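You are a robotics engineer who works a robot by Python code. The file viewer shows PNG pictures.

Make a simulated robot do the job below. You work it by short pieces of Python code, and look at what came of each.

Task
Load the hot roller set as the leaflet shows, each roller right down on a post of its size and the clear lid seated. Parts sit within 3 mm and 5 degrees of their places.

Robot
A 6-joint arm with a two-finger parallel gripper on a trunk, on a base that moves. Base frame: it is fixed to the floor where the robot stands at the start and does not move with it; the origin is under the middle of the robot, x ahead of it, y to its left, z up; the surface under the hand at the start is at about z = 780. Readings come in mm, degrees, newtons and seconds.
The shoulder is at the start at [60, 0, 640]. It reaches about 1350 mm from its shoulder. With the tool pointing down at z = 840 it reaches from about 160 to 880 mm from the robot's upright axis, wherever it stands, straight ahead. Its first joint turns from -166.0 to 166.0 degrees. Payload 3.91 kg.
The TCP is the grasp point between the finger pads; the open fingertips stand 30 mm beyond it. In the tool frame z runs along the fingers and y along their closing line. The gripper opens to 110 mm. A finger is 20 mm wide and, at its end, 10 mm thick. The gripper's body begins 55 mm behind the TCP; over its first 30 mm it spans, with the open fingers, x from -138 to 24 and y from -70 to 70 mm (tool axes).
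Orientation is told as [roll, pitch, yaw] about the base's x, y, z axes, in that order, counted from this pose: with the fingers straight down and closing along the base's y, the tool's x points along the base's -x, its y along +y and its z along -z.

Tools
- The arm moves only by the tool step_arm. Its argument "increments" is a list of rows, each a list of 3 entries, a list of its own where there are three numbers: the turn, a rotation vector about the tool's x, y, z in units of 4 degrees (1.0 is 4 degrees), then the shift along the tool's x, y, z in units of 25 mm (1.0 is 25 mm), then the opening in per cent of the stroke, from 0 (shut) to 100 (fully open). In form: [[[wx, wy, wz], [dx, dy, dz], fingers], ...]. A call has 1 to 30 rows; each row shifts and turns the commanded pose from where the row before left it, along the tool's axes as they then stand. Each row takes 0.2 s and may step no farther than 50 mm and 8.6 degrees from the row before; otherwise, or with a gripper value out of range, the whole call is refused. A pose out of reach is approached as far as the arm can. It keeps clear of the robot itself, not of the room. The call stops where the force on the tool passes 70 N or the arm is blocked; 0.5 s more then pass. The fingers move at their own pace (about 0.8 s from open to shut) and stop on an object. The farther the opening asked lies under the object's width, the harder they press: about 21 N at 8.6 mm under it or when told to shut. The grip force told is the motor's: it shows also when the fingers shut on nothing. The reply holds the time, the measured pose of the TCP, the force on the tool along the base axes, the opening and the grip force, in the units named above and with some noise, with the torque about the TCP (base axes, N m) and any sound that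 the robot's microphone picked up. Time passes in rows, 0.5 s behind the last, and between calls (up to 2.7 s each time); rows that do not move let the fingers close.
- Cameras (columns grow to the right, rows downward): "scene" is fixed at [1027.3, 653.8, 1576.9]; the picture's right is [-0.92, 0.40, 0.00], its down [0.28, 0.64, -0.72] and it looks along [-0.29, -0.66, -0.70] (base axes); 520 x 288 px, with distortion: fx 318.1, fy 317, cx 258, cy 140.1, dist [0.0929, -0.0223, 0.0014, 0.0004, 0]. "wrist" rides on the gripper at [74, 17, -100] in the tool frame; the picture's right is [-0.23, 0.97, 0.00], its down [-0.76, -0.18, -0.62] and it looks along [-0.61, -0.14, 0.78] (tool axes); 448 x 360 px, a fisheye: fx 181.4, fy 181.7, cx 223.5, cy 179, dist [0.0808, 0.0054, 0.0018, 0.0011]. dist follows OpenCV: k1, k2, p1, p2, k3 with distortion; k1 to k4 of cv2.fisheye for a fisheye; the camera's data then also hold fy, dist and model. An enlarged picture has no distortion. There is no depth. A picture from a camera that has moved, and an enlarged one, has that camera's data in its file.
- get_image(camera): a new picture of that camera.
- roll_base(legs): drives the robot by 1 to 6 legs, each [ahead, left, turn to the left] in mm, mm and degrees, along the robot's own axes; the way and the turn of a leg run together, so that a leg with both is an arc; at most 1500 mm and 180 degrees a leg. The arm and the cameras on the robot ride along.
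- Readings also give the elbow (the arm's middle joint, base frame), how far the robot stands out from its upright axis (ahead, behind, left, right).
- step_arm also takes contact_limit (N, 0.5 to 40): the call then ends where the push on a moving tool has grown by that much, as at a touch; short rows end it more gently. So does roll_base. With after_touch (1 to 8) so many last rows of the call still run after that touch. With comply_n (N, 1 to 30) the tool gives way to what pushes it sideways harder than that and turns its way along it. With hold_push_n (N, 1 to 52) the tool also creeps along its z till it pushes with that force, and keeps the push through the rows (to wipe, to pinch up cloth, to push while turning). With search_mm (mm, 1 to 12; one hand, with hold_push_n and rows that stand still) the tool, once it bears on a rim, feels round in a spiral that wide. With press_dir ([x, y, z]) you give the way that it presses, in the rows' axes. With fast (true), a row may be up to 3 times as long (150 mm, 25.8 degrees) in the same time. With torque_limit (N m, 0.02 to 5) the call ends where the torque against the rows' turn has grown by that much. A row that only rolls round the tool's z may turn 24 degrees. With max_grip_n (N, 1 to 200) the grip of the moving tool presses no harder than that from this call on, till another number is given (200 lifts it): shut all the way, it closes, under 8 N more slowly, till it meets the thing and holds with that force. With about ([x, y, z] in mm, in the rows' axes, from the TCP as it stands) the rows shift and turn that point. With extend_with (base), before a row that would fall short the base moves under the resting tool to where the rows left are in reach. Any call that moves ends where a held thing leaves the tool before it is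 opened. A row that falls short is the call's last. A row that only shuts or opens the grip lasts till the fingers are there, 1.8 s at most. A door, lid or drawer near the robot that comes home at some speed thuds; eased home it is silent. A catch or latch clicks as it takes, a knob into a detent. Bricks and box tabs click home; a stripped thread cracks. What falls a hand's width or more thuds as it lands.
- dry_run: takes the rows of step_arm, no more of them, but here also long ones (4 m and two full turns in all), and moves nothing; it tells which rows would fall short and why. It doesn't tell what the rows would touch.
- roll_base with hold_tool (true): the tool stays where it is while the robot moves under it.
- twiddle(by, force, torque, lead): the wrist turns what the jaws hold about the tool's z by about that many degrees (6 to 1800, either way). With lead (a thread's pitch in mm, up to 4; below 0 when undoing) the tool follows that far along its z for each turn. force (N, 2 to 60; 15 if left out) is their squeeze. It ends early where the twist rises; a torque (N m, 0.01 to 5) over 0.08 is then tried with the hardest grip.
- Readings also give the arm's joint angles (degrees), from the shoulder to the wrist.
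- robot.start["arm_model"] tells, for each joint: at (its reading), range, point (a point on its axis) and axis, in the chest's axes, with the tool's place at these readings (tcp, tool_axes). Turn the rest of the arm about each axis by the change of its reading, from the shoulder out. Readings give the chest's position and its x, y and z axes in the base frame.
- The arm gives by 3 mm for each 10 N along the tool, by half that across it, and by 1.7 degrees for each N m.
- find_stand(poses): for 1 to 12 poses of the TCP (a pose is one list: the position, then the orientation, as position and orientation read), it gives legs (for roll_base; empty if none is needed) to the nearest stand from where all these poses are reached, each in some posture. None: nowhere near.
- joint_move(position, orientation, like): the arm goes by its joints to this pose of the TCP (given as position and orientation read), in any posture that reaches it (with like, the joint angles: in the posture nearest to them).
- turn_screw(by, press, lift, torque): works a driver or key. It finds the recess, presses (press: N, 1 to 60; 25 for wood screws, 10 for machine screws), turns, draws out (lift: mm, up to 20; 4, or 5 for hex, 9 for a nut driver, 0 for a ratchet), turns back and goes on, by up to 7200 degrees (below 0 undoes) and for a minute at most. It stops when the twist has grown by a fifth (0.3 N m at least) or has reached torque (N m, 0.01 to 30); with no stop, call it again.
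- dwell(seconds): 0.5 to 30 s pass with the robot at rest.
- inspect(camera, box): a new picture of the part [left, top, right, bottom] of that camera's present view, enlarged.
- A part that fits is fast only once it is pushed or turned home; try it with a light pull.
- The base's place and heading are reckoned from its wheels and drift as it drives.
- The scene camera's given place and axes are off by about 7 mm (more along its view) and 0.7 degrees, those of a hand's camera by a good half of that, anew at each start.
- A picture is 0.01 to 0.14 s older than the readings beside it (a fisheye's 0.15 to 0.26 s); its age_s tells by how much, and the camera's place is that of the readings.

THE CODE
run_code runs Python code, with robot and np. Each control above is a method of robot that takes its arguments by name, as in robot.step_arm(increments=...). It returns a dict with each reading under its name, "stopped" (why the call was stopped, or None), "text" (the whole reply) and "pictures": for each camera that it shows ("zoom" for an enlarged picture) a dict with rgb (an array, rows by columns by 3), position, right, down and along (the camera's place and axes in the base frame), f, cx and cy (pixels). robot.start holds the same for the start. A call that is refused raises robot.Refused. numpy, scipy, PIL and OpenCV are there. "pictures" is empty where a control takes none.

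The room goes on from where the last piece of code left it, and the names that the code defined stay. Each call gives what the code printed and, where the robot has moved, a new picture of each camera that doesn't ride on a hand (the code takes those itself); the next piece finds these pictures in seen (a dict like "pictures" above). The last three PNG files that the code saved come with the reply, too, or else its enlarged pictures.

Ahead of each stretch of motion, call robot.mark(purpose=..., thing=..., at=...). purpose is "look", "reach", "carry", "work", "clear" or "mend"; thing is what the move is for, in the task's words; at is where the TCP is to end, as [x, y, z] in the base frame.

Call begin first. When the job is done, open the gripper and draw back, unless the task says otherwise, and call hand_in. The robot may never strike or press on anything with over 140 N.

Request:
begin()

```text
The code runs in /workdir/runs/start0.
clock: 0.0
position: [572.8, -158.6, 1151.6]
orientation: [0.1, 0.0, 0.0]
force: [-1.6, 1.1, 0.0]
ft_torque: [-0.02, 0.0, 0.02]
opening: 109.8
grip_force: 0.1
joint angles: [17.3, -4.7, 0.0, 86.5, 0.0, 98.1, -17.3]
elbow: [57.9, 2.8, 1231.4]
robot x, y, heading: [1.7, 2.0, 0.1]
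stands out: [712.0, 305.0, 305.0, 305.0]
chest position: [61.9, -2.0, 639.6]
chest axes: [[1.0, 0.0, -0.0025], [0.0, 1.0, 0.0005], [0.0025, -0.0005, 1.0]]
at 0 s; pictures: scene
```

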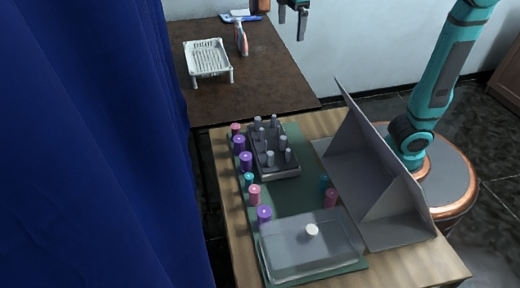

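```python
from PIL import Image
import cv2, json
print(robot.start.keys())
for k,v in robot.start.items():
    if k!='pictures': print(k, v)
r=robot.get_image(camera='wrist')
w0=r['pictures']['wrist']
print({k:v for k,v in w0.items() if k!='rgb'})
Image.fromarray(w0['rgb']).resize((1344,1080),Image.LANCZOS).save('w0.png')
r=robot.inspect(camera='scene', box=[200,90,400,290-2])
z=r['pictures']['zoom']
print({k:v for k,v in z.items() if k!='rgb'}, z['rgb'].shape)
Image.fromarray(z['rgb']).save('z0.png')
```

```text
dict_keys(['stopped', 'text', 'clock', 'position', 'orientation', 'force', 'ft_torque', 'opening', 'grip_force', 'joint angles', 'elbow', 'robot x, y, heading', 'stands out', 'chest position', 'chest axes', 'pictures', 'arm_model'])
stopped None
text clock: 0.0
position: [572.8, -158.6, 1151.6]
orientation: [0.1, 0.0, 0.0]
force: [-1.6, 1.1, 0.0]
ft_torque: [-0.02, 0.0, 0.02]
opening: 109.8
grip_force: 0.1
joint angles: [17.3, -4.7, 0.0, 86.5, 0.0, 98.1, -17.3]
elbow: [57.9, 2.8, 1231.4]
robot x, y, heading: [1.7, 2.0, 0.1]
stands out: [712.0, 305.0, 305.0, 305.0]
chest position: [61.9, -2.0, 639.6]
chest axes: [[1.0, 0.0, -0.0025], [0.0, 1.0, 0.0005], [0.0025, -0.0005, 1.0]]
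clock 0.0
position [572.8, -158.6, 1151.6]
orientation [0.1, 0.0, 0.0]
force [-1.6, 1.1, 0.0]
ft_torque [-0.02, 0.0, 0.02]
opening 109.8
grip_force 0.1
joint angles [17.3, -4.7, 0.0, 86.5, 0.0, 98.1, -17.3]
elbow [57.9, 2.8, 1231.4]
robot x, y, heading [1.7, 2.0, 0.1]
stands out [712.0, 305.0, 305.0, 305.0]
chest position [61.9, -2.0, 639.6]
chest axes [[1.0, 0.0, -0.0025], [0.0, 1.0, 0.0005], [0.0025, -0.0005, 1.0]]
arm_model {'at': [17.27, -4.66, 0.0, 86.48, 0.01, 98.08, -17.28], 'range': [[-164.0, 164.0], [-84.0, 118.0], [0.0, 0.0], [2.0, 147.0], [-164.0, 164.0], [-115.0, 115.0], [-172.0, 172.0]], 'point': [[-1.2, 0.2, -149.3], [-1.6, 0.3, 0.7], [-15.8, 4.7, 177.9], [-5.0, 1.2, 595.3], [154.0, -48.3, 666.4], [505.6, -157.6, 720.2], [505.9, -157.7, 650.2]], 'axis': [[0.0025, -0.0005, -1.0], [0.2969, 0.9549, 0.0003], [0.0, 0.0, 0.0], [0.2969, 0.9549, 0.0003], [0.9449, -0.2938, 0.1447], [0.2969, 0.9549, 0.0004], [0.0042, -0.0008, -1.0]], 'slides': [False, False, False, False, False, False, False], 'tcp': [506.4, -157.8, 515.2], 'tool_axes': [[-1.0, -0.0001, -0.0042], [-0.0001, 1.0, -0.0008], [0.0042, -0.0008, -1.0]]}
{'position': array([ 499.2, -141.7, 1252.3]), 'right': array([ 2.280e-01,  9.737e-01, -5.000e-04]), 'down': array([ 0.7622, -0.1783,  0.6222]), 'along': array([ 0.6058, -0.1422, -0.7828]), 'f': 181.4, 'cx': 223.5, 'cy': 179.0, 'fy': 181.7, 'dist': array([0.0808, 0.0054, 0.0018, 0.0011]), 'model': 'fisheye', 'age_s': 0.178}
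{'position': array([1027.3,  653.8, 1576.9]), 'right': array([-0.9164,  0.4002,  0.    ]), 'down': array([ 0.2794,  0.6399, -0.7159]), 'along': array([-0.2865, -0.6561, -0.6982]), 'f': 470.6, 'cx': 199.5, 'cy': 74.0, 'age_s': 0.109} (289, 520, 3)
at 0 s; pictures: w0.png, z0.png
```

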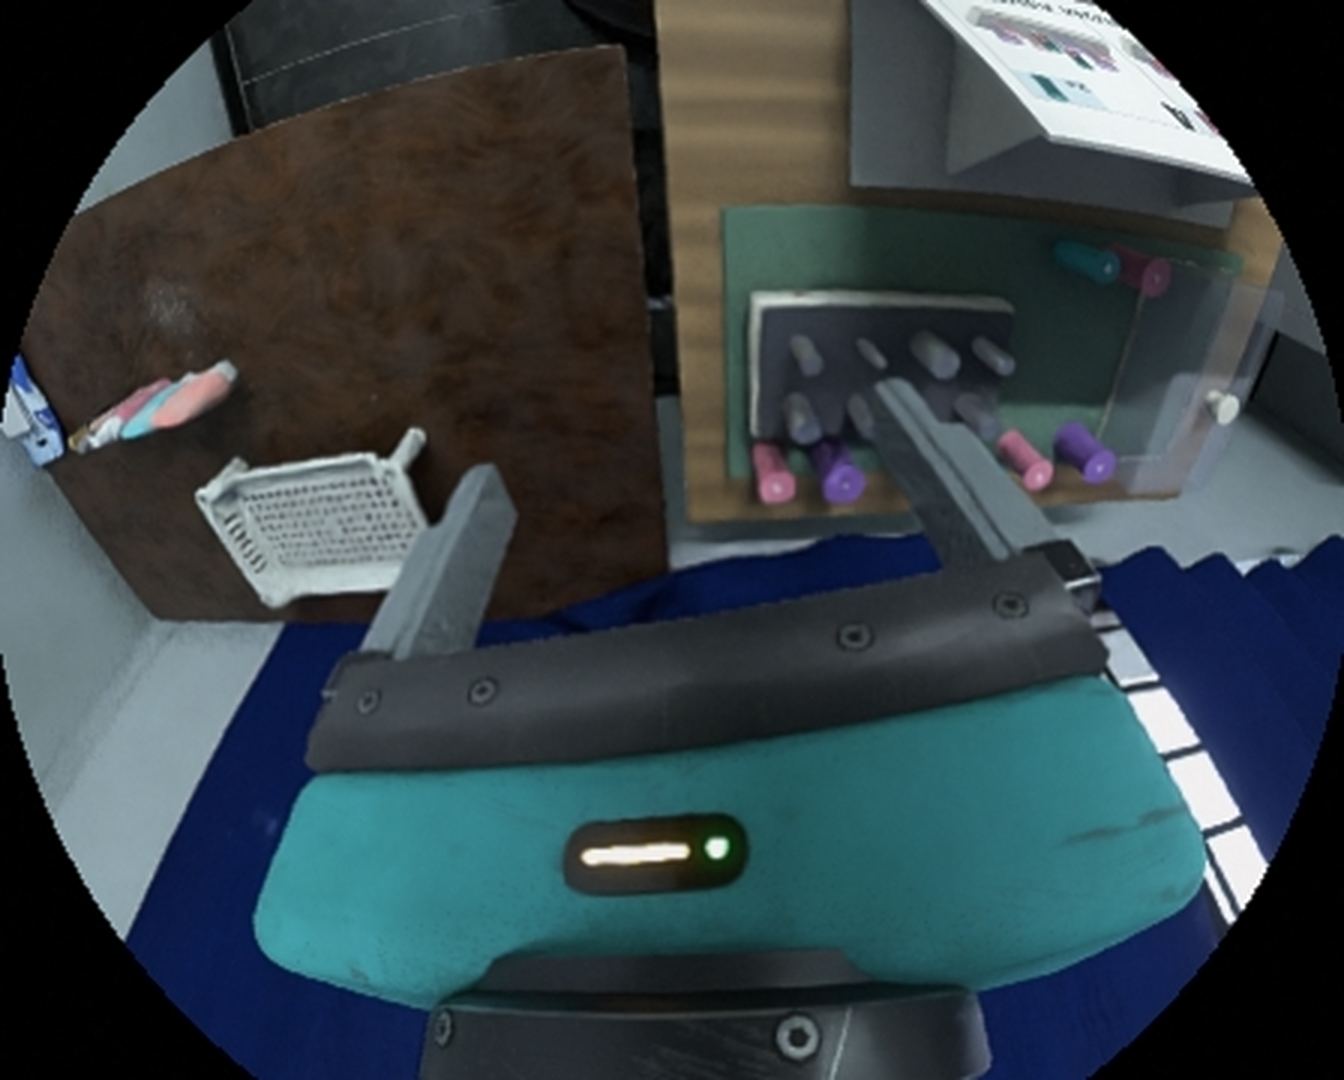

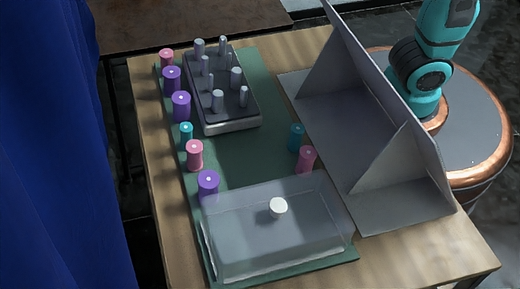

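```python
def zoom(cam, box, name, scale=2):
    r=robot.inspect(camera=cam, box=box)
    z=r['pictures']['zoom']
    im=Image.fromarray(z['rgb'])
    if scale!=1: im=im.resize((int(im.width*scale),int(im.height*scale)),Image.LANCZOS)
    im.save(name)
    print(name,{k:v for k,v in z.items() if k!='rgb'}, z['rgb'].shape)
    return z
zA=zoom('scene',[220,110,310,185],'zA.png',2.5)
zB=zoom('scene',[235,170,375,286],'zB.png',2.5)
zC=zoom('wrist',[280,0,430,100],'zC.png',2.5)
```

```text
zA.png {'position': array([1027.3,  653.8, 1576.9]), 'right': array([-0.9164,  0.4002,  0.    ]), 'down': array([ 0.2794,  0.6399, -0.7159]), 'along': array([-0.2865, -0.6561, -0.6982]), 'f': 1222.6, 'cx': 233.3, 'cy': 115.9, 'age_s': 0.109} (289, 520, 3)
zB.png {'position': array([1027.3,  653.8, 1576.9]), 'right': array([-0.9164,  0.4002,  0.    ]), 'down': array([ 0.2794,  0.6399, -0.7159]), 'along': array([-0.2865, -0.6561, -0.6982]), 'f': 806.3, 'cx': 142.6, 'cy': -75.0, 'age_s': 0.109} (289, 520, 3)
zC.png {'position': array([ 499.2, -141.7, 1252.3]), 'right': array([ 2.280e-01,  9.737e-01, -5.000e-04]), 'down': array([ 0.7622, -0.1783,  0.6222]), 'along': array([ 0.6058, -0.1422, -0.7828]), 'f': 247.7, 'cx': -83.4, 'cy': 531.0, 'age_s': 0.178} (448, 448, 3)
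at 0 s; pictures: zA.png, zB.png, zC.png
```

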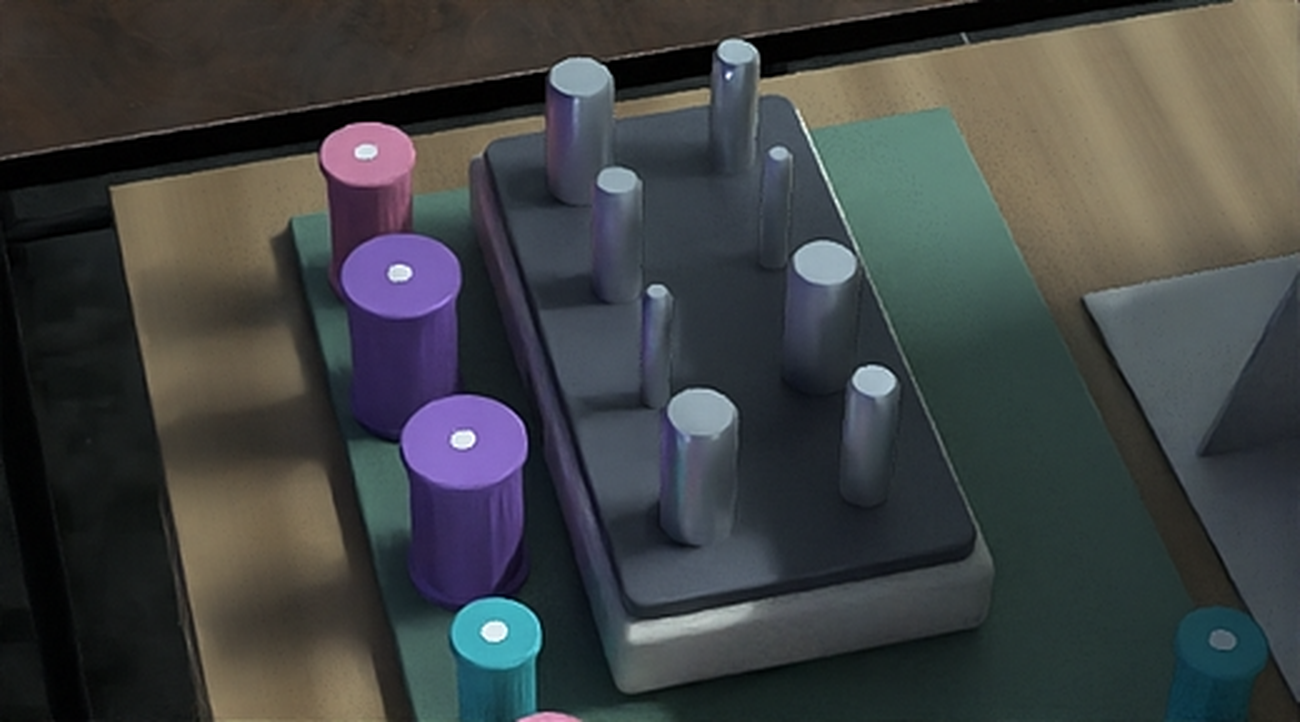

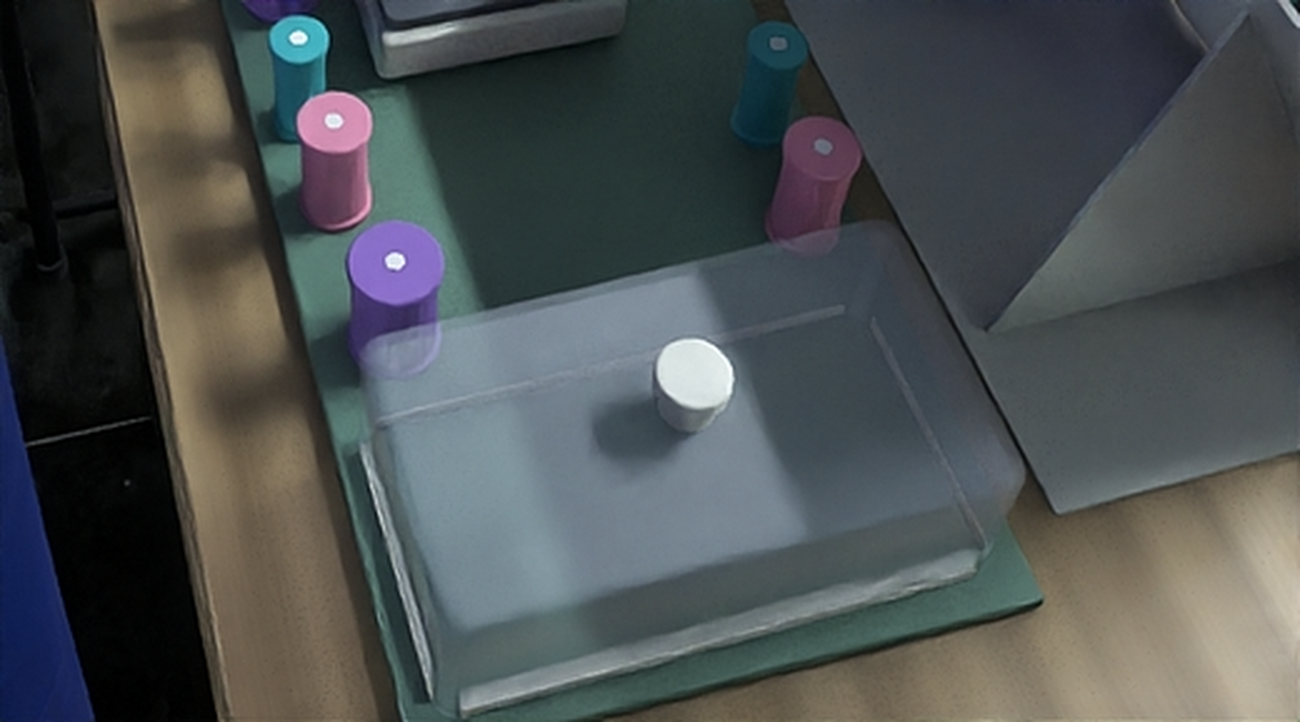

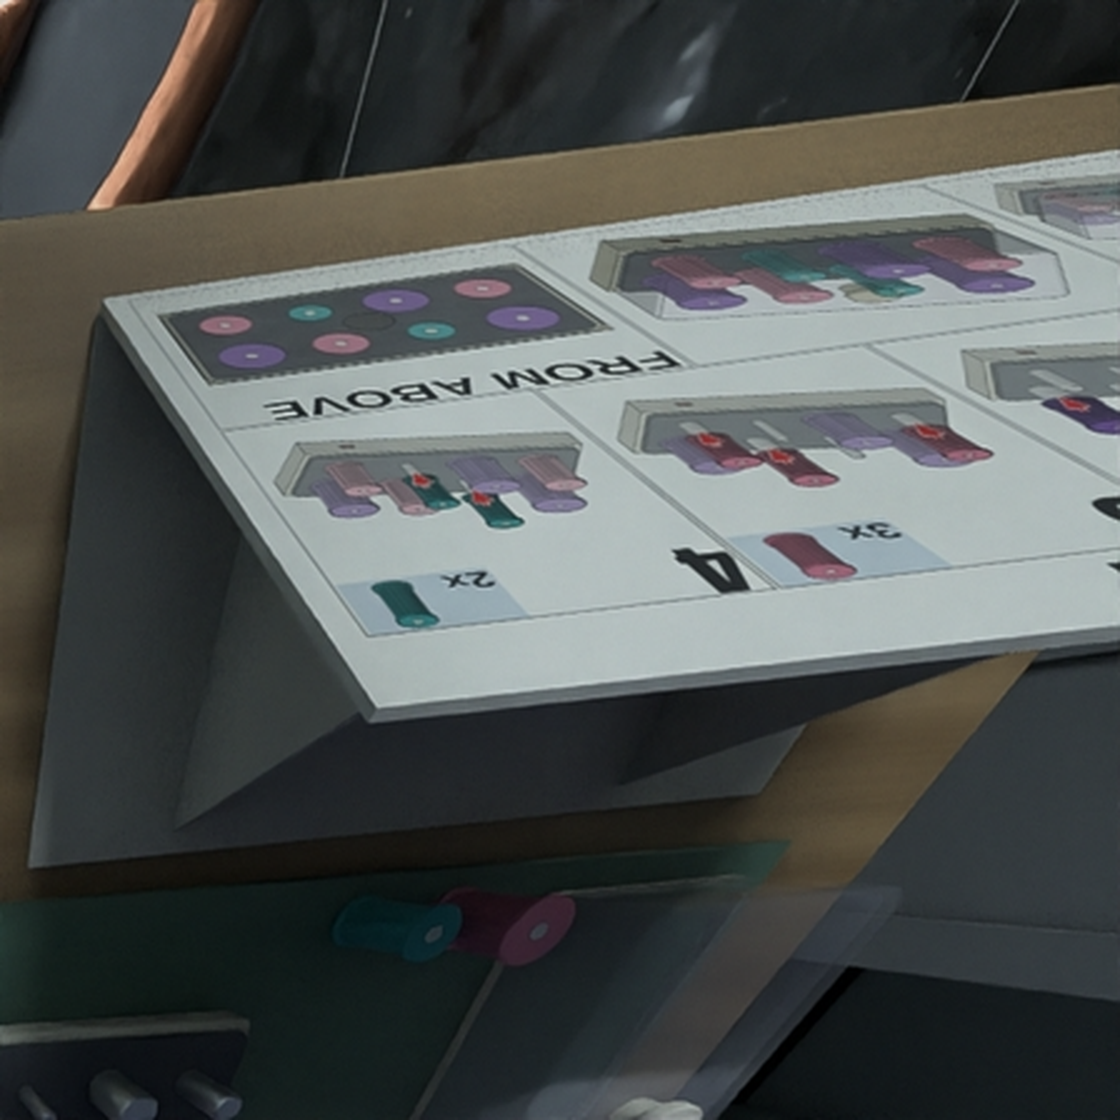

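```python
zD=zoom('wrist',[350,0,447,70],'zD.png',2.5)
zE=zoom('wrist',[310,0,400,60],'zE.png',2.5)
zF=zoom('wrist',[240,60,447,180],'zF.png',2.5)
```

```text
zD.png {'position': array([ 499.2, -141.7, 1252.3]), 'right': array([ 2.280e-01,  9.737e-01, -5.000e-04]), 'down': array([ 0.7622, -0.1783,  0.6222]), 'along': array([ 0.6058, -0.1422, -0.7828]), 'f': 324.5, 'cx': -248.2, 'cy': 695.9, 'age_s': 0.178} (448, 448, 3)
zE.png {'position': array([ 499.2, -141.7, 1252.3]), 'right': array([ 2.280e-01,  9.737e-01, -5.000e-04]), 'down': array([ 0.7622, -0.1783,  0.6222]), 'along': array([ 0.6058, -0.1422, -0.7828]), 'f': 284.9, 'cx': -163.2, 'cy': 610.9, 'age_s': 0.178} (448, 448, 3)
zF.png {'position': array([ 499.2, -141.7, 1252.3]), 'right': array([ 2.280e-01,  9.737e-01, -5.000e-04]), 'down': array([ 0.7622, -0.1783,  0.6222]), 'along': array([ 0.6058, -0.1422, -0.7828]), 'f': 208.0, 'cx': 1.7, 'cy': 445.9, 'age_s': 0.178} (448, 448, 3)
at 0 s; pictures: zD.png, zE.png, zF.png
```

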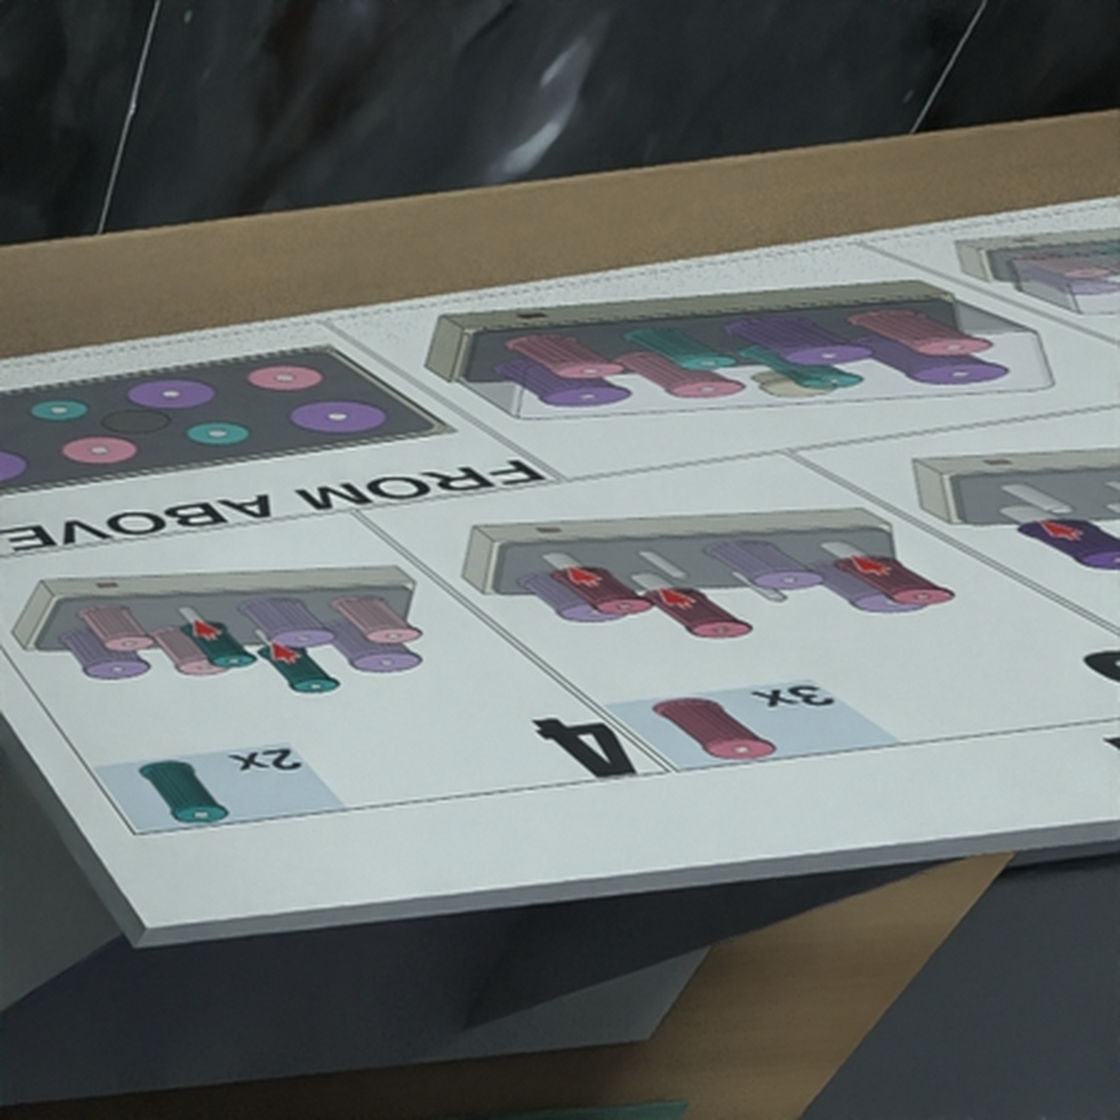

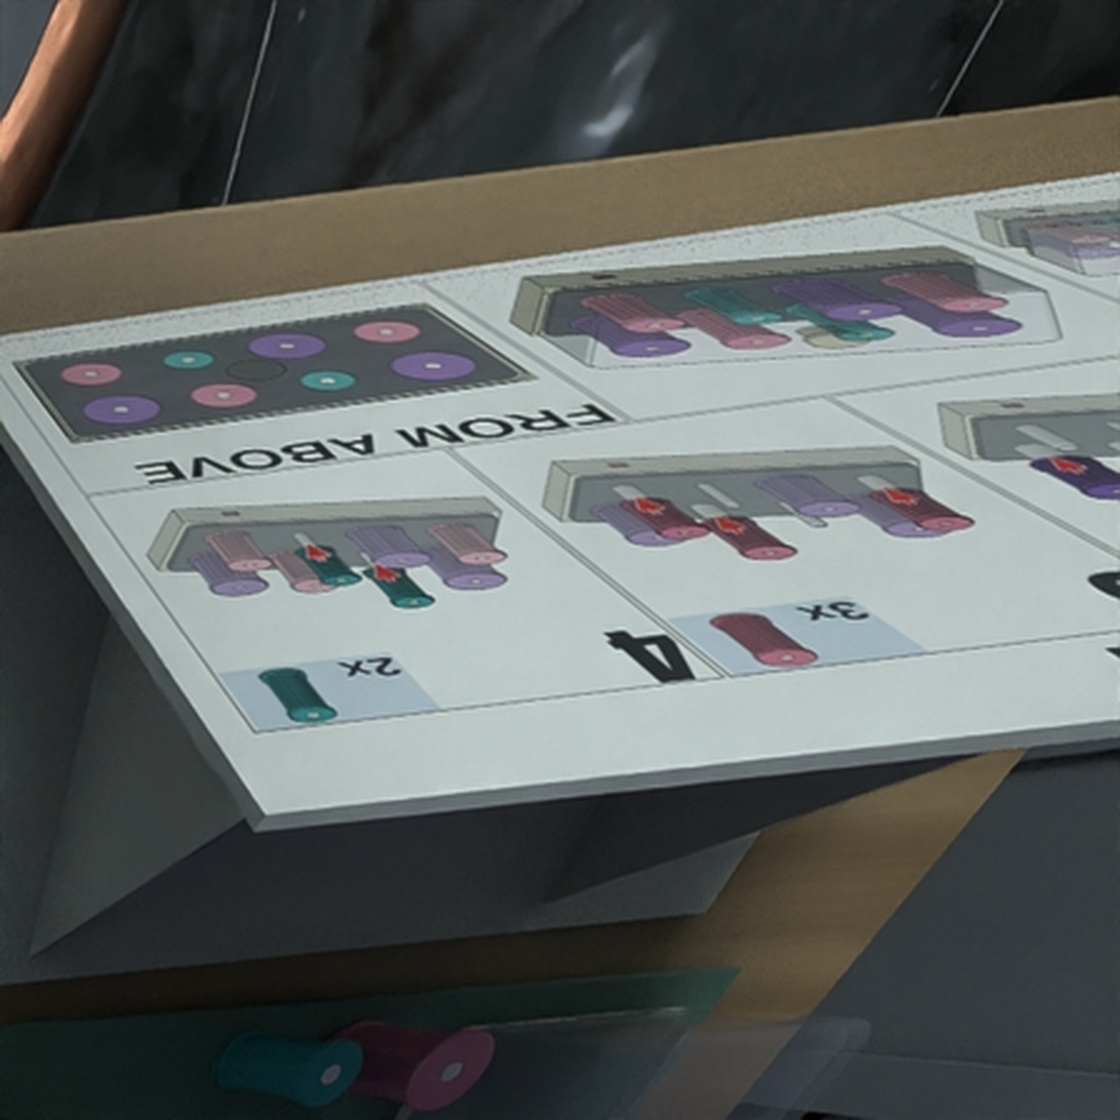

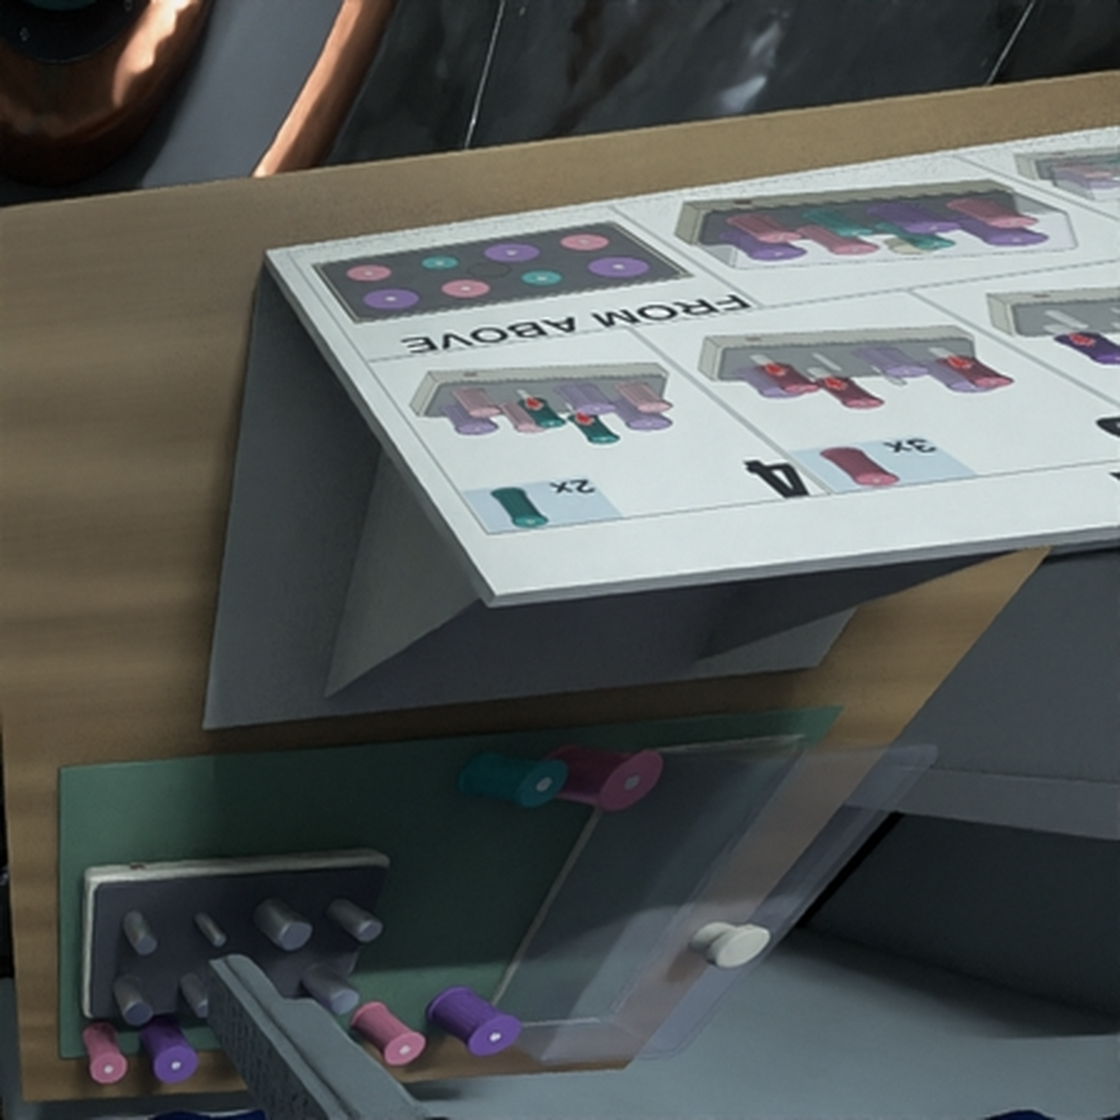

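```python
for i,b in enumerate([[420,20,447,50],[400,40,447,90],[425,0,447,20]]):
    try:
        zoom('wrist',b,f'zG{i}.png',2)
    except Exception as e: print(e)
```

```text
the op, or a key or number that it needs
zG1.png {'position': array([ 499.2, -141.7, 1252.3]), 'right': array([ 2.280e-01,  9.737e-01, -5.000e-04]), 'down': array([ 0.7622, -0.1783,  0.6222]), 'along': array([ 0.6058, -0.1422, -0.7828]), 'f': 310.2, 'cx': -217.3, 'cy': 665.0, 'age_s': 0.178} (448, 448, 3)
the op, or a key or number that it needs
at 0 s; pictures: zG1.png
```

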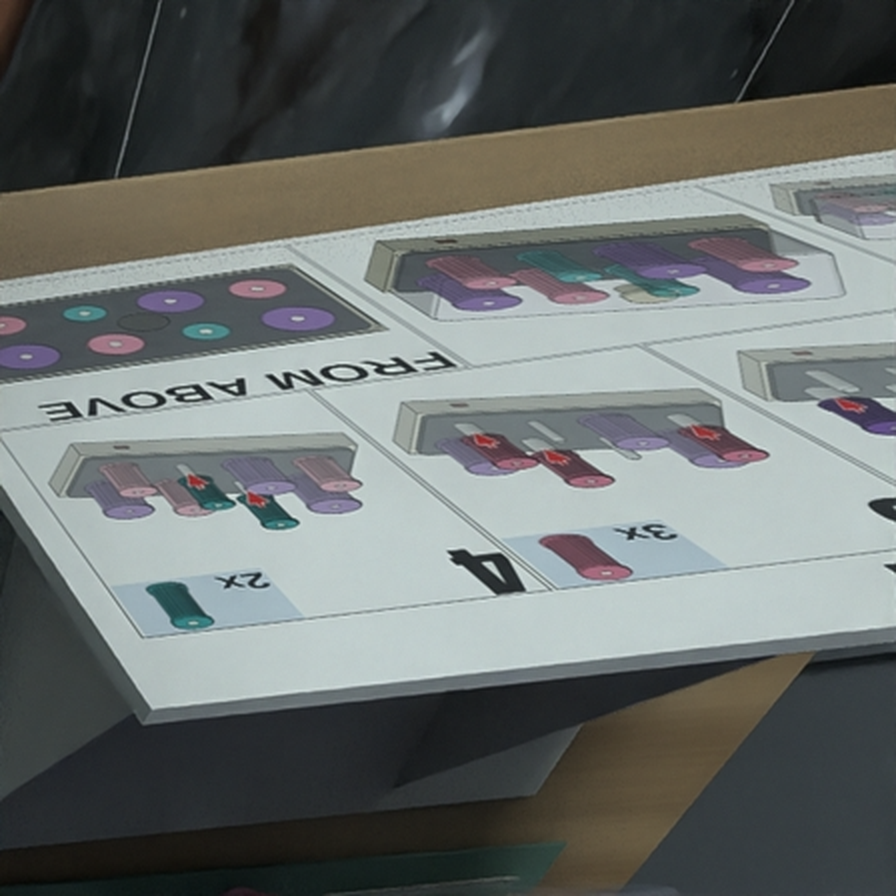

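```python
np.set_printoptions(precision=1,suppress=True,linewidth=150)
def ray(p,u,v,scale=1):
    if scale!=1:
        u=(u+0.5)/scale-0.5; v=(v+0.5)/scale-0.5
    if 'dist' in p and p.get('model')=='fisheye':
        K=np.array([[p['f'],0,p['cx']],[0,p['fy'],p['cy']],[0,0,1]])
        xd=(u-p['cx'])/p['f']; yd=(v-p['cy'])/p['fy']; td=np.hypot(xd,yd); k=p['dist']
        t=td
        for _ in range(30):
            t-= (t*(1+k[0]*t**2+k[1]*t**4+k[2]*t**6+k[3]*t**8)-td)/(1+3*k[0]*t**2+5*k[1]*t**4+7*k[2]*t**6+9*k[3]*t**8)
        s=np.sin(t)/td if td>1e-9 else 1
        d=np.array([xd*s,yd*s,np.cos(t)])
    elif 'dist' in p:
        K=np.array([[p['f'],0,p['cx']],[0,p['fy'],p['cy']],[0,0,1]])
        x=cv2.undistortPoints(np.array([[[u,v]]],float),K,np.array(p['dist']))[0,0]
        d=np.array([x[0],x[1],1])
    else:
        d=np.array([(u-p['cx'])/p['f'],(v-p['cy'])/p['f'],1])
    d=d[0]*np.array(p['right'])+d[1]*np.array(p['down'])+d[2]*np.array(p['along'])
    return np.array(p['position'],float), d/np.linalg.norm(d)
def atz(r,z):
    o,d=r; return o+d*(z-o[2])/d[2]
def tri(*rs):
    A=np.zeros((3,3));b=np.zeros(3)
    for o,d in rs:
        M=np.eye(3)-np.outer(d,d);A+=M;b+=M@o
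    x=np.linalg.solve(A,b)
    return x,[round(float(np.linalg.norm(np.cross(x-o,d))),1) for o,d in rs]
def proj(p,X,scale=1):
    X=np.atleast_2d(np.array(X,float))-np.array(p['position'])
    c=np.stack([X@np.array(p['right']),X@np.array(p['down']),X@np.array(p['along'])],1)
    if p.get('model')=='fisheye':
        r=np.hypot(c[:,0],c[:,1]);t=np.arctan2(r,c[:,2]);k=p['dist']
        td=t*(1+k[0]*t**2+k[1]*t**4+k[2]*t**6+k[3]*t**8)
        uv=np.stack([p['f']*td*c[:,0]/r+p['cx'],p['fy']*td*c[:,1]/r+p['cy']],1)
    elif 'dist' in p:
        K=np.array([[p['f'],0,p['cx']],[0,p['fy'],p['cy']],[0,0,1]])
        uv=cv2.projectPoints(c,np.zeros(3),np.zeros(3),K,np.array(p['dist']))[0][:,0]
    else:
        uv=np.stack([p['f']*c[:,0]/c[:,2]+p['cx'],p['f']*c[:,1]/c[:,2]+p['cy']],1)
    return (uv+0.5)*scale-0.5
s0=robot.start['pictures']['scene']
S=2.5
print('pinkA', tri(ray(zA,366,152,S),ray(zF,107,1068,S)))
print('purpA', tri(ray(zA,399,272,S),ray(zF,176,1065,S)))
print('pinkB', tri(ray(zB,334,121,S),ray(zF,405,1048,S)))
print('purpC', tri(ray(zB,395,261,S),ray(zF,495,1036,S)))
print('tealB', tri(ray(zB,778,43,S),ray(zF,544,784,S)))
print('pinkC', tri(ray(zB,823,146,S),ray(zF,632,781,S)))
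print('knob', tri(ray(zB,694,371,S),ray(zF,743,945,S)))
print('p pink', tri(ray(zA,737,52,S),ray(zF,146,946,S)))
print('p teal', tri(ray(zA,778,152,S),ray(zF,217,941,S)))
print('p purp', tri(ray(zA,824,262,S),ray(zF,291,933,S)))
print('p pink', tri(ray(zA,875,380,S),ray(zF,369,929,S)))
print('p purp', tri(ray(zA,580,76,S),ray(zF,137,1011,S)))
print('p purp', tri(ray(zA,701,411,S),ray(zF,342,1000,S)))
print('mat corner', tri(ray(zA,947,108,S),ray(zF,61,768,S)))
print('mat corner', tri(ray(zB,1042,600,S),ray(zF,840,707,S)))
print('stand corner', tri(ray(zA,1083,297,S),ray(zF,204,727,S)))
print('stand corner', tri(ray(zB,1057,513,S),ray(zF,820,665,S)))
print('leaf top', tri(ray(s0,335,78),ray(zF,494,598,S)))
zH=zoom('scene',[290,60,490,260],'zH.png',2.5)
```

```text
pinkA (array([ 773.8, -112.8,  859.1]), [2.7, 2.7])
purpA (array([784.9, -51.9, 858.7]), [2.6, 2.6])
pinkB (array([816.8, 149.5, 852. ]), [1.5, 1.5])
purpC (array([822. , 225.1, 850.5]), [0.8, 0.8])
tealB (array([617. , 190.2, 855. ]), [2.7, 2.7])
pinkC (array([628.9, 246.7, 853.1]), [2.6, 2.6])
knob (array([749.3, 337. , 888.4]), [0.4, 0.4])
p pink (array([651.1, -76. , 894. ]), [0.5, 0.5])
p teal (array([659.8, -26.6, 891. ]), [0.9, 0.9])
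p purp (array([667.7,  24.7, 887.4]), [0.5, 0.5])
p pink (array([677.2,  78. , 886.6]), [1.0, 1.0])
p purp (array([703.7, -86.7, 891.4]), [1.8, 1.8])
p purp (array([731.7,  68.4, 885.9]), [0.2, 0.2])
mat corner (array([ 542.9, -110. ,  804. ]), [1.9, 1.9])
mat corner (array([634.2, 433.8, 785.1]), [2.7, 2.7])
stand corner (array([542.4,  -6.8, 794.2]), [2.6, 2.6])
stand corner (array([604.5, 405.7, 783.5]), [2.6, 2.6])
leaf top (array([ 502.5,    2.8, 1045.9]), [7.0, 7.0])
zH.png {'position': array([1027.3,  653.8, 1576.9]), 'right': array([-0.9,  0.4,  0. ]), 'down': array([ 0.3,  0.6, -0.7]), 'along': array([-0.3, -0.7, -0.7]), 'f': 463.0, 'cx': 137.0, 'cy': 116.3, 'age_s': 0.109} (289, 520, 3)
at 0 s; pictures: zH.png
```

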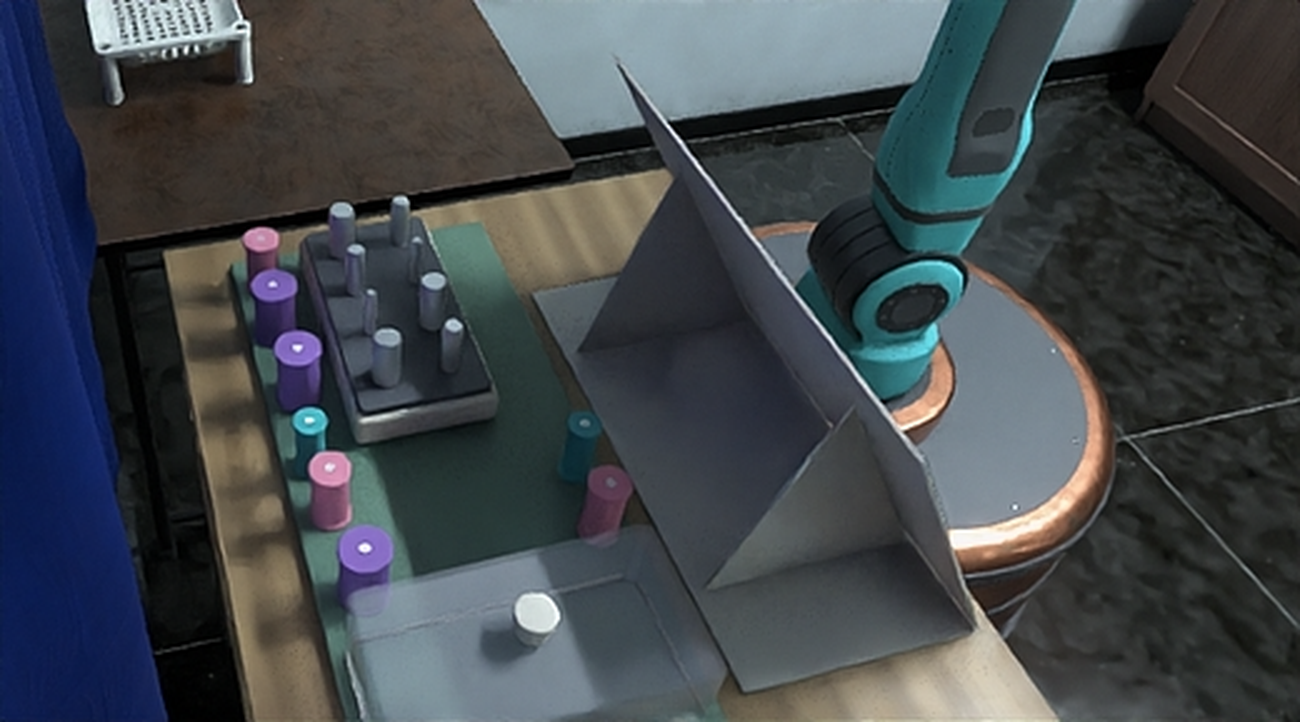

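```python
zI=zoom('scene',[240,0,340,56],'zI.png',2.5)
zJ=zoom('wrist',[230,120,400,230],'zJ.png',2.5)
for uv in [(900,535),(700,570),(1150,548),(1250,570),(1320,540),(1000,560)]:
    r_=ray(w0,*uv,3); print(uv, atz(r_,0), atz(r_,100))
print('leaf top near', tri(ray(zH,617,58,S),ray(zF,494,600,S)))
for z_ in (1020,1030,1040,1050):
    print(z_, atz(ray(zH,617,58,S),z_), atz(ray(zH,924,458,S),z_), atz(ray(zF,494,600,S),z_), atz(ray(zF,1119,545,S),z_))
for uv in [(742,691),(975,628),(531,293)]:
    print(atz(ray(zH,*uv,S),783))
```

```text
zI.png {'position': array([1027.3,  653.8, 1576.9]), 'right': array([-0.9,  0.4,  0. ]), 'down': array([ 0.3,  0.6, -0.7]), 'along': array([-0.3, -0.7, -0.7]), 'f': 1670.3, 'cx': 94.1, 'cy': 727.2, 'age_s': 0.109} (289, 520, 3)
zJ.png {'position': array([ 499.2, -141.7, 1252.3]), 'right': array([ 0.2,  1. , -0. ]), 'down': array([ 0.8, -0.2,  0.6]), 'along': array([ 0.6, -0.1, -0.8]), 'f': 346.8, 'cx': -12.5, 'cy': 234.9, 'age_s': 0.178} (448, 448, 3)
(900, 535) [1616.2  314.8    0. ] [1527.   278.4  100. ]
(700, 570) [1611.1 -312.2    0. ] [1522.3 -298.6  100. ]
(1150, 548) [1920.  1354.5    0. ] [1806.5 1235.1  100. ]
(1250, 570) [2224.2 2074.1    0. ] [2086.5 1897.2  100. ]
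(1320, 540) [2159.4 2535.8    0. ] [2026.8 2322.   100. ]
(1000, 560) [1811.1  683.4    0. ] [1706.3  617.5  100. ]
leaf top near (array([ 503.4,   -1.7, 1051.8]), [6.0, 6.0])
1020 [ 464.6  -40.6 1020. ] [ 536.5  401.3 1020. ] [ 509.9   16.  1020. ] [ 540.1  197.2 1020. ]
1030 [ 474.7  -28.2 1030. ] [ 545.3  405.8 1030. ] [ 509.5    9.2 1030. ] [ 538.3  182.6 1030. ]
1040 [ 484.8  -15.7 1040. ] [ 554.1  410.4 1040. ] [ 509.     2.4 1040. ] [ 536.6  168.  1040. ]
1050 [ 494.9   -3.2 1050. ] [ 562.9  414.9 1050. ] [ 508.5   -4.4 1050. ] [ 534.8  153.4 1050. ]
[602.5 404.  783. ]
[409.4 433.4 783. ]
[533.6 -16.6 783. ]
at 0 s; pictures: zI.png, zJ.png
```

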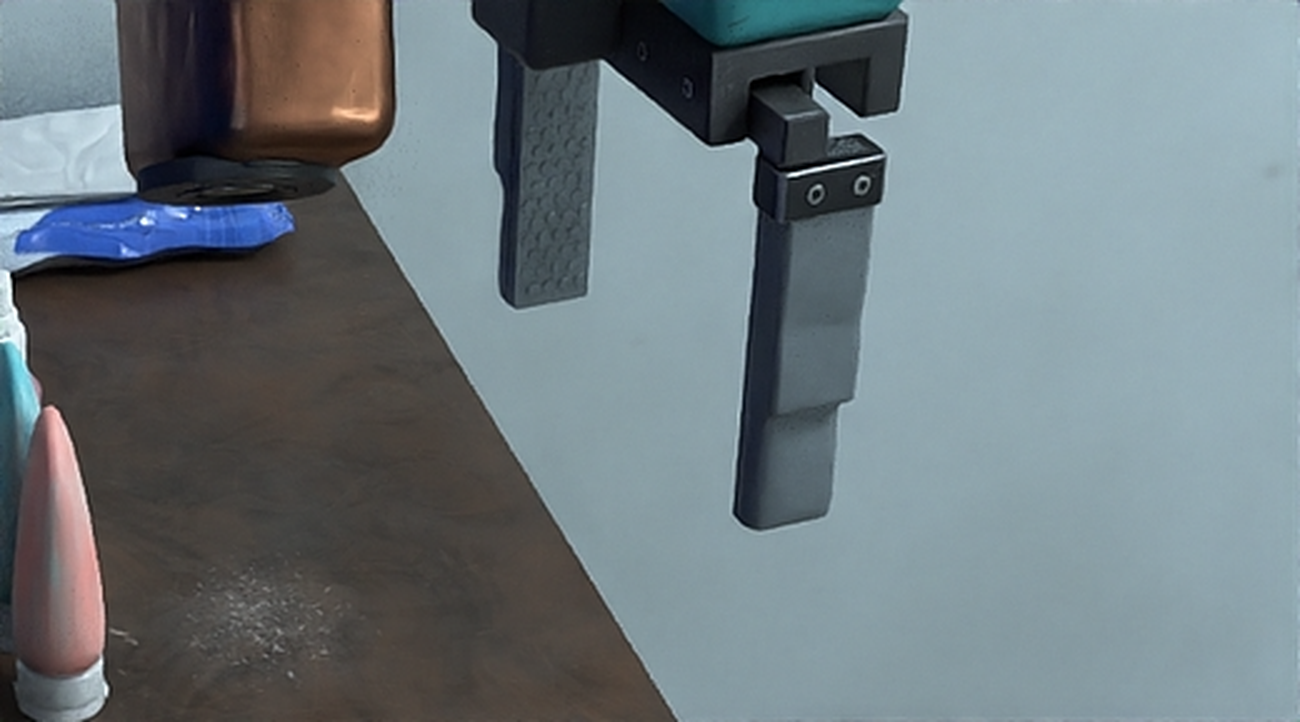

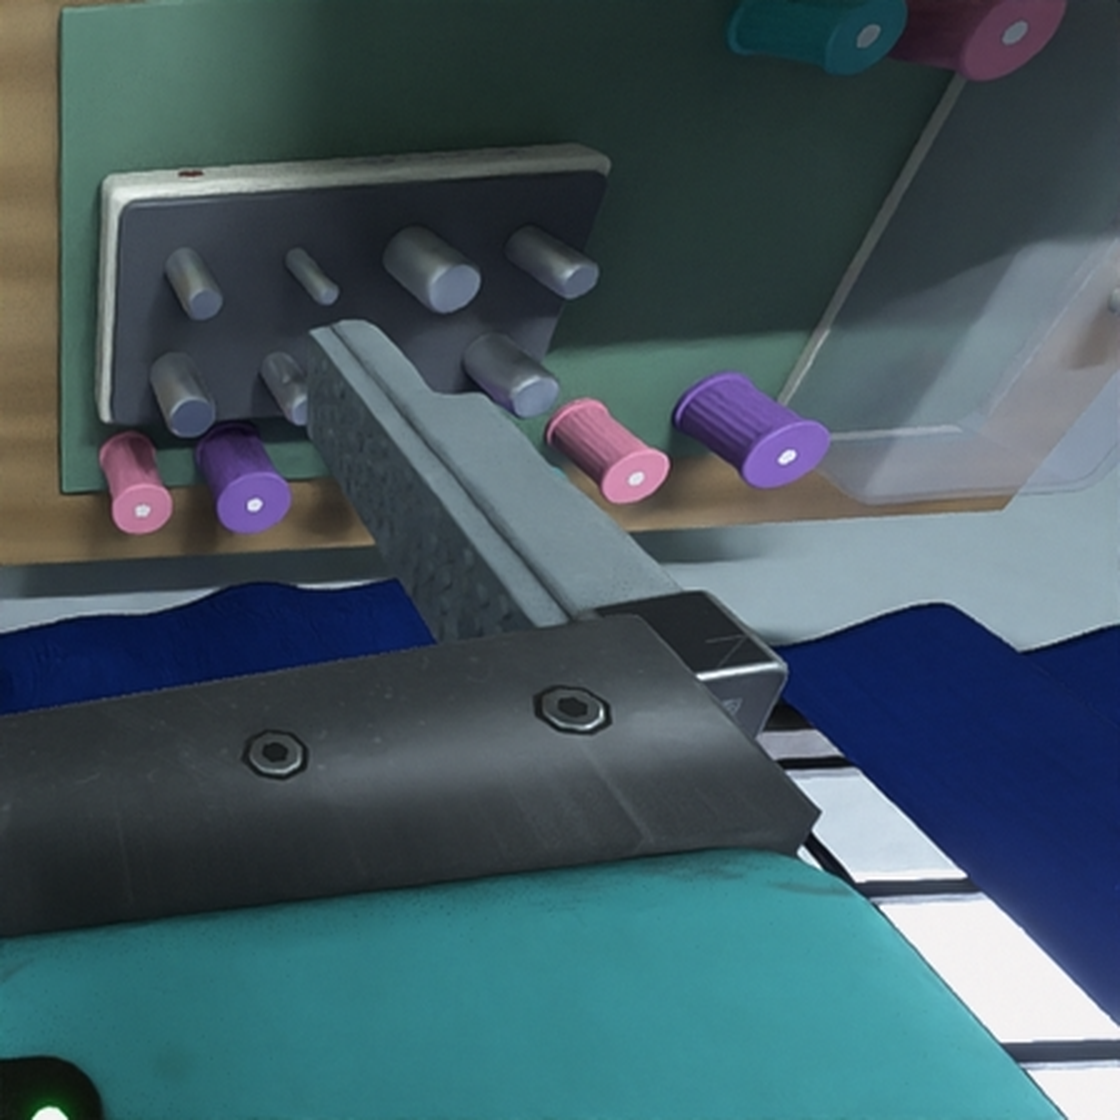

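```python
from scipy.spatial.transform import Rotation as Rot, Slerp
R0=np.diag([-1.,1,-1])
def Rof(o): return Rot.from_euler('xyz',o,degrees=True).as_matrix()@R0
def oof(R): return Rot.from_matrix(R@R0.T).as_euler('xyz',degrees=True)
def Ryaw(y): return Rof([0,0,y])
st={'p':np.array(robot.start['position'],float),'R':Rof(robot.start['orientation']),'g':100.0,'last':robot.start}
def plan(wps, vmax=40., wmax=7., blend=25., acc=14., p0=None,R0_=None,g0=None):
    """wps: list of (pos,R,grip%) ; smooth path through with rounded corners"""
    p0=st['p'] if p0 is None else p0; Ra=st['R'] if R0_ is None else R0_; g0=st['g'] if g0 is None else g0
    P=[np.array(p0,float)];Rs=[Ra];G=[g0]
    for w in wps:
        P.append(np.array(w[0],float)); Rs.append(Rs[-1] if w[1] is None else w[1]); G.append(G[-1] if w[2] is None else w[2])
    L=[0]
    for i in range(1,len(P)):
        a=np.degrees(Rot.from_matrix(Rs[i-1].T@Rs[i]).magnitude())
        L.append(L[-1]+max(np.linalg.norm(P[i]-P[i-1]),a/wmax*vmax,1e-3))
    L=np.array(L);P=np.array(P);T=L[-1]
    n=1
    while True:
        v=np.array([min(vmax,acc*(i+0.8),acc*(n-i-0.2)) for i in range(n)])
        if v.sum()>=T: break
        n+=1
    s=np.cumsum(v)/v.sum()*T
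    sl=Slerp(L,Rot.from_matrix(np.array(Rs)))
    out=[]
    for si in s:
        si=min(si,T)
        b=min(blend,si,T-si)
        ss=np.clip(si+np.linspace(-b,b,21),0,T)
        p=np.array([np.interp(ss,L,P[:,k]).mean() for k in range(3)])
        R=sl(ss).mean().as_matrix()
        out.append((p,R,float(np.interp(si,L,G))))
    return out
def rows_of(poses,p0=None,Ra=None):
    p=st['p'] if p0 is None else p0; R=st['R'] if Ra is None else Ra; rows=[]
    for q,Q,g in poses:
        w=np.degrees(Rot.from_matrix(R.T@Q).as_rotvec())/4
        d=R.T@(q-p)/25
        rows.append([[float(x) for x in w],[float(x) for x in d],float(np.clip(g,0,100))])
        p,R=q,Q
    return rows
def show(r):
    print('t',r['clock'],'pos',r['position'],'ori',r['orientation'],'F',r['force'],'T',r['ft_torque'],'open',r['opening'],'grip',r['grip_force'],'stopped',r['stopped'])
    extra=[l for l in r['text'].split('\n') if l.split(':')[0] not in ('clock','position','orientation','force','ft_torque','opening','grip_force','joint angles','elbow','robot x, y, heading','stands out','chest position','chest axes')]
    if extra: print('   ',extra)
def run(poses,**kw):
    rows=rows_of(poses)
    r=robot.step_arm(increments=rows,**kw)
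    st['last']=r
    if r['stopped'] or 'hold_push_n' in kw or 'comply_n' in kw:
        st['p']=np.array(r['position'],float); st['R']=Rof(r['orientation']); st['g']=poses[-1][2]
    else:
        st['p'],st['R'],st['g']=poses[-1]
    show(r); print('    cmd',st['p'],oof(st['R']))
    return r
ps=plan([([548,170,1150],Ryaw(0),100)])
print(len(ps))
d=robot.dry_run(increments=rows_of(ps)); print(d['text'])
robot.mark(purpose='look',thing='leaflet',at=[548,170,1150])
r=run(ps)
w1=robot.get_image(camera='wrist')['pictures']['wrist']
Image.fromarray(w1['rgb']).resize((1344,1080),Image.LANCZOS).save('w1.png')
```

```text
11
every row is in reach
t 3.5 pos [546.7, 171.2, 1150.6] ori [0.1, 0.1, 0.0] F [0.6, 0.6, -0.3] T [-0.02, -0.02, 0.04] open 109.8 grip 0.0 stopped None
    ["joints allow a turn about the tool's z of: [150.0, -190.0]"]
    cmd [ 548.  170. 1150.] [-0.  0.  0.]
at 4 s; pictures: scene, w1.png
```

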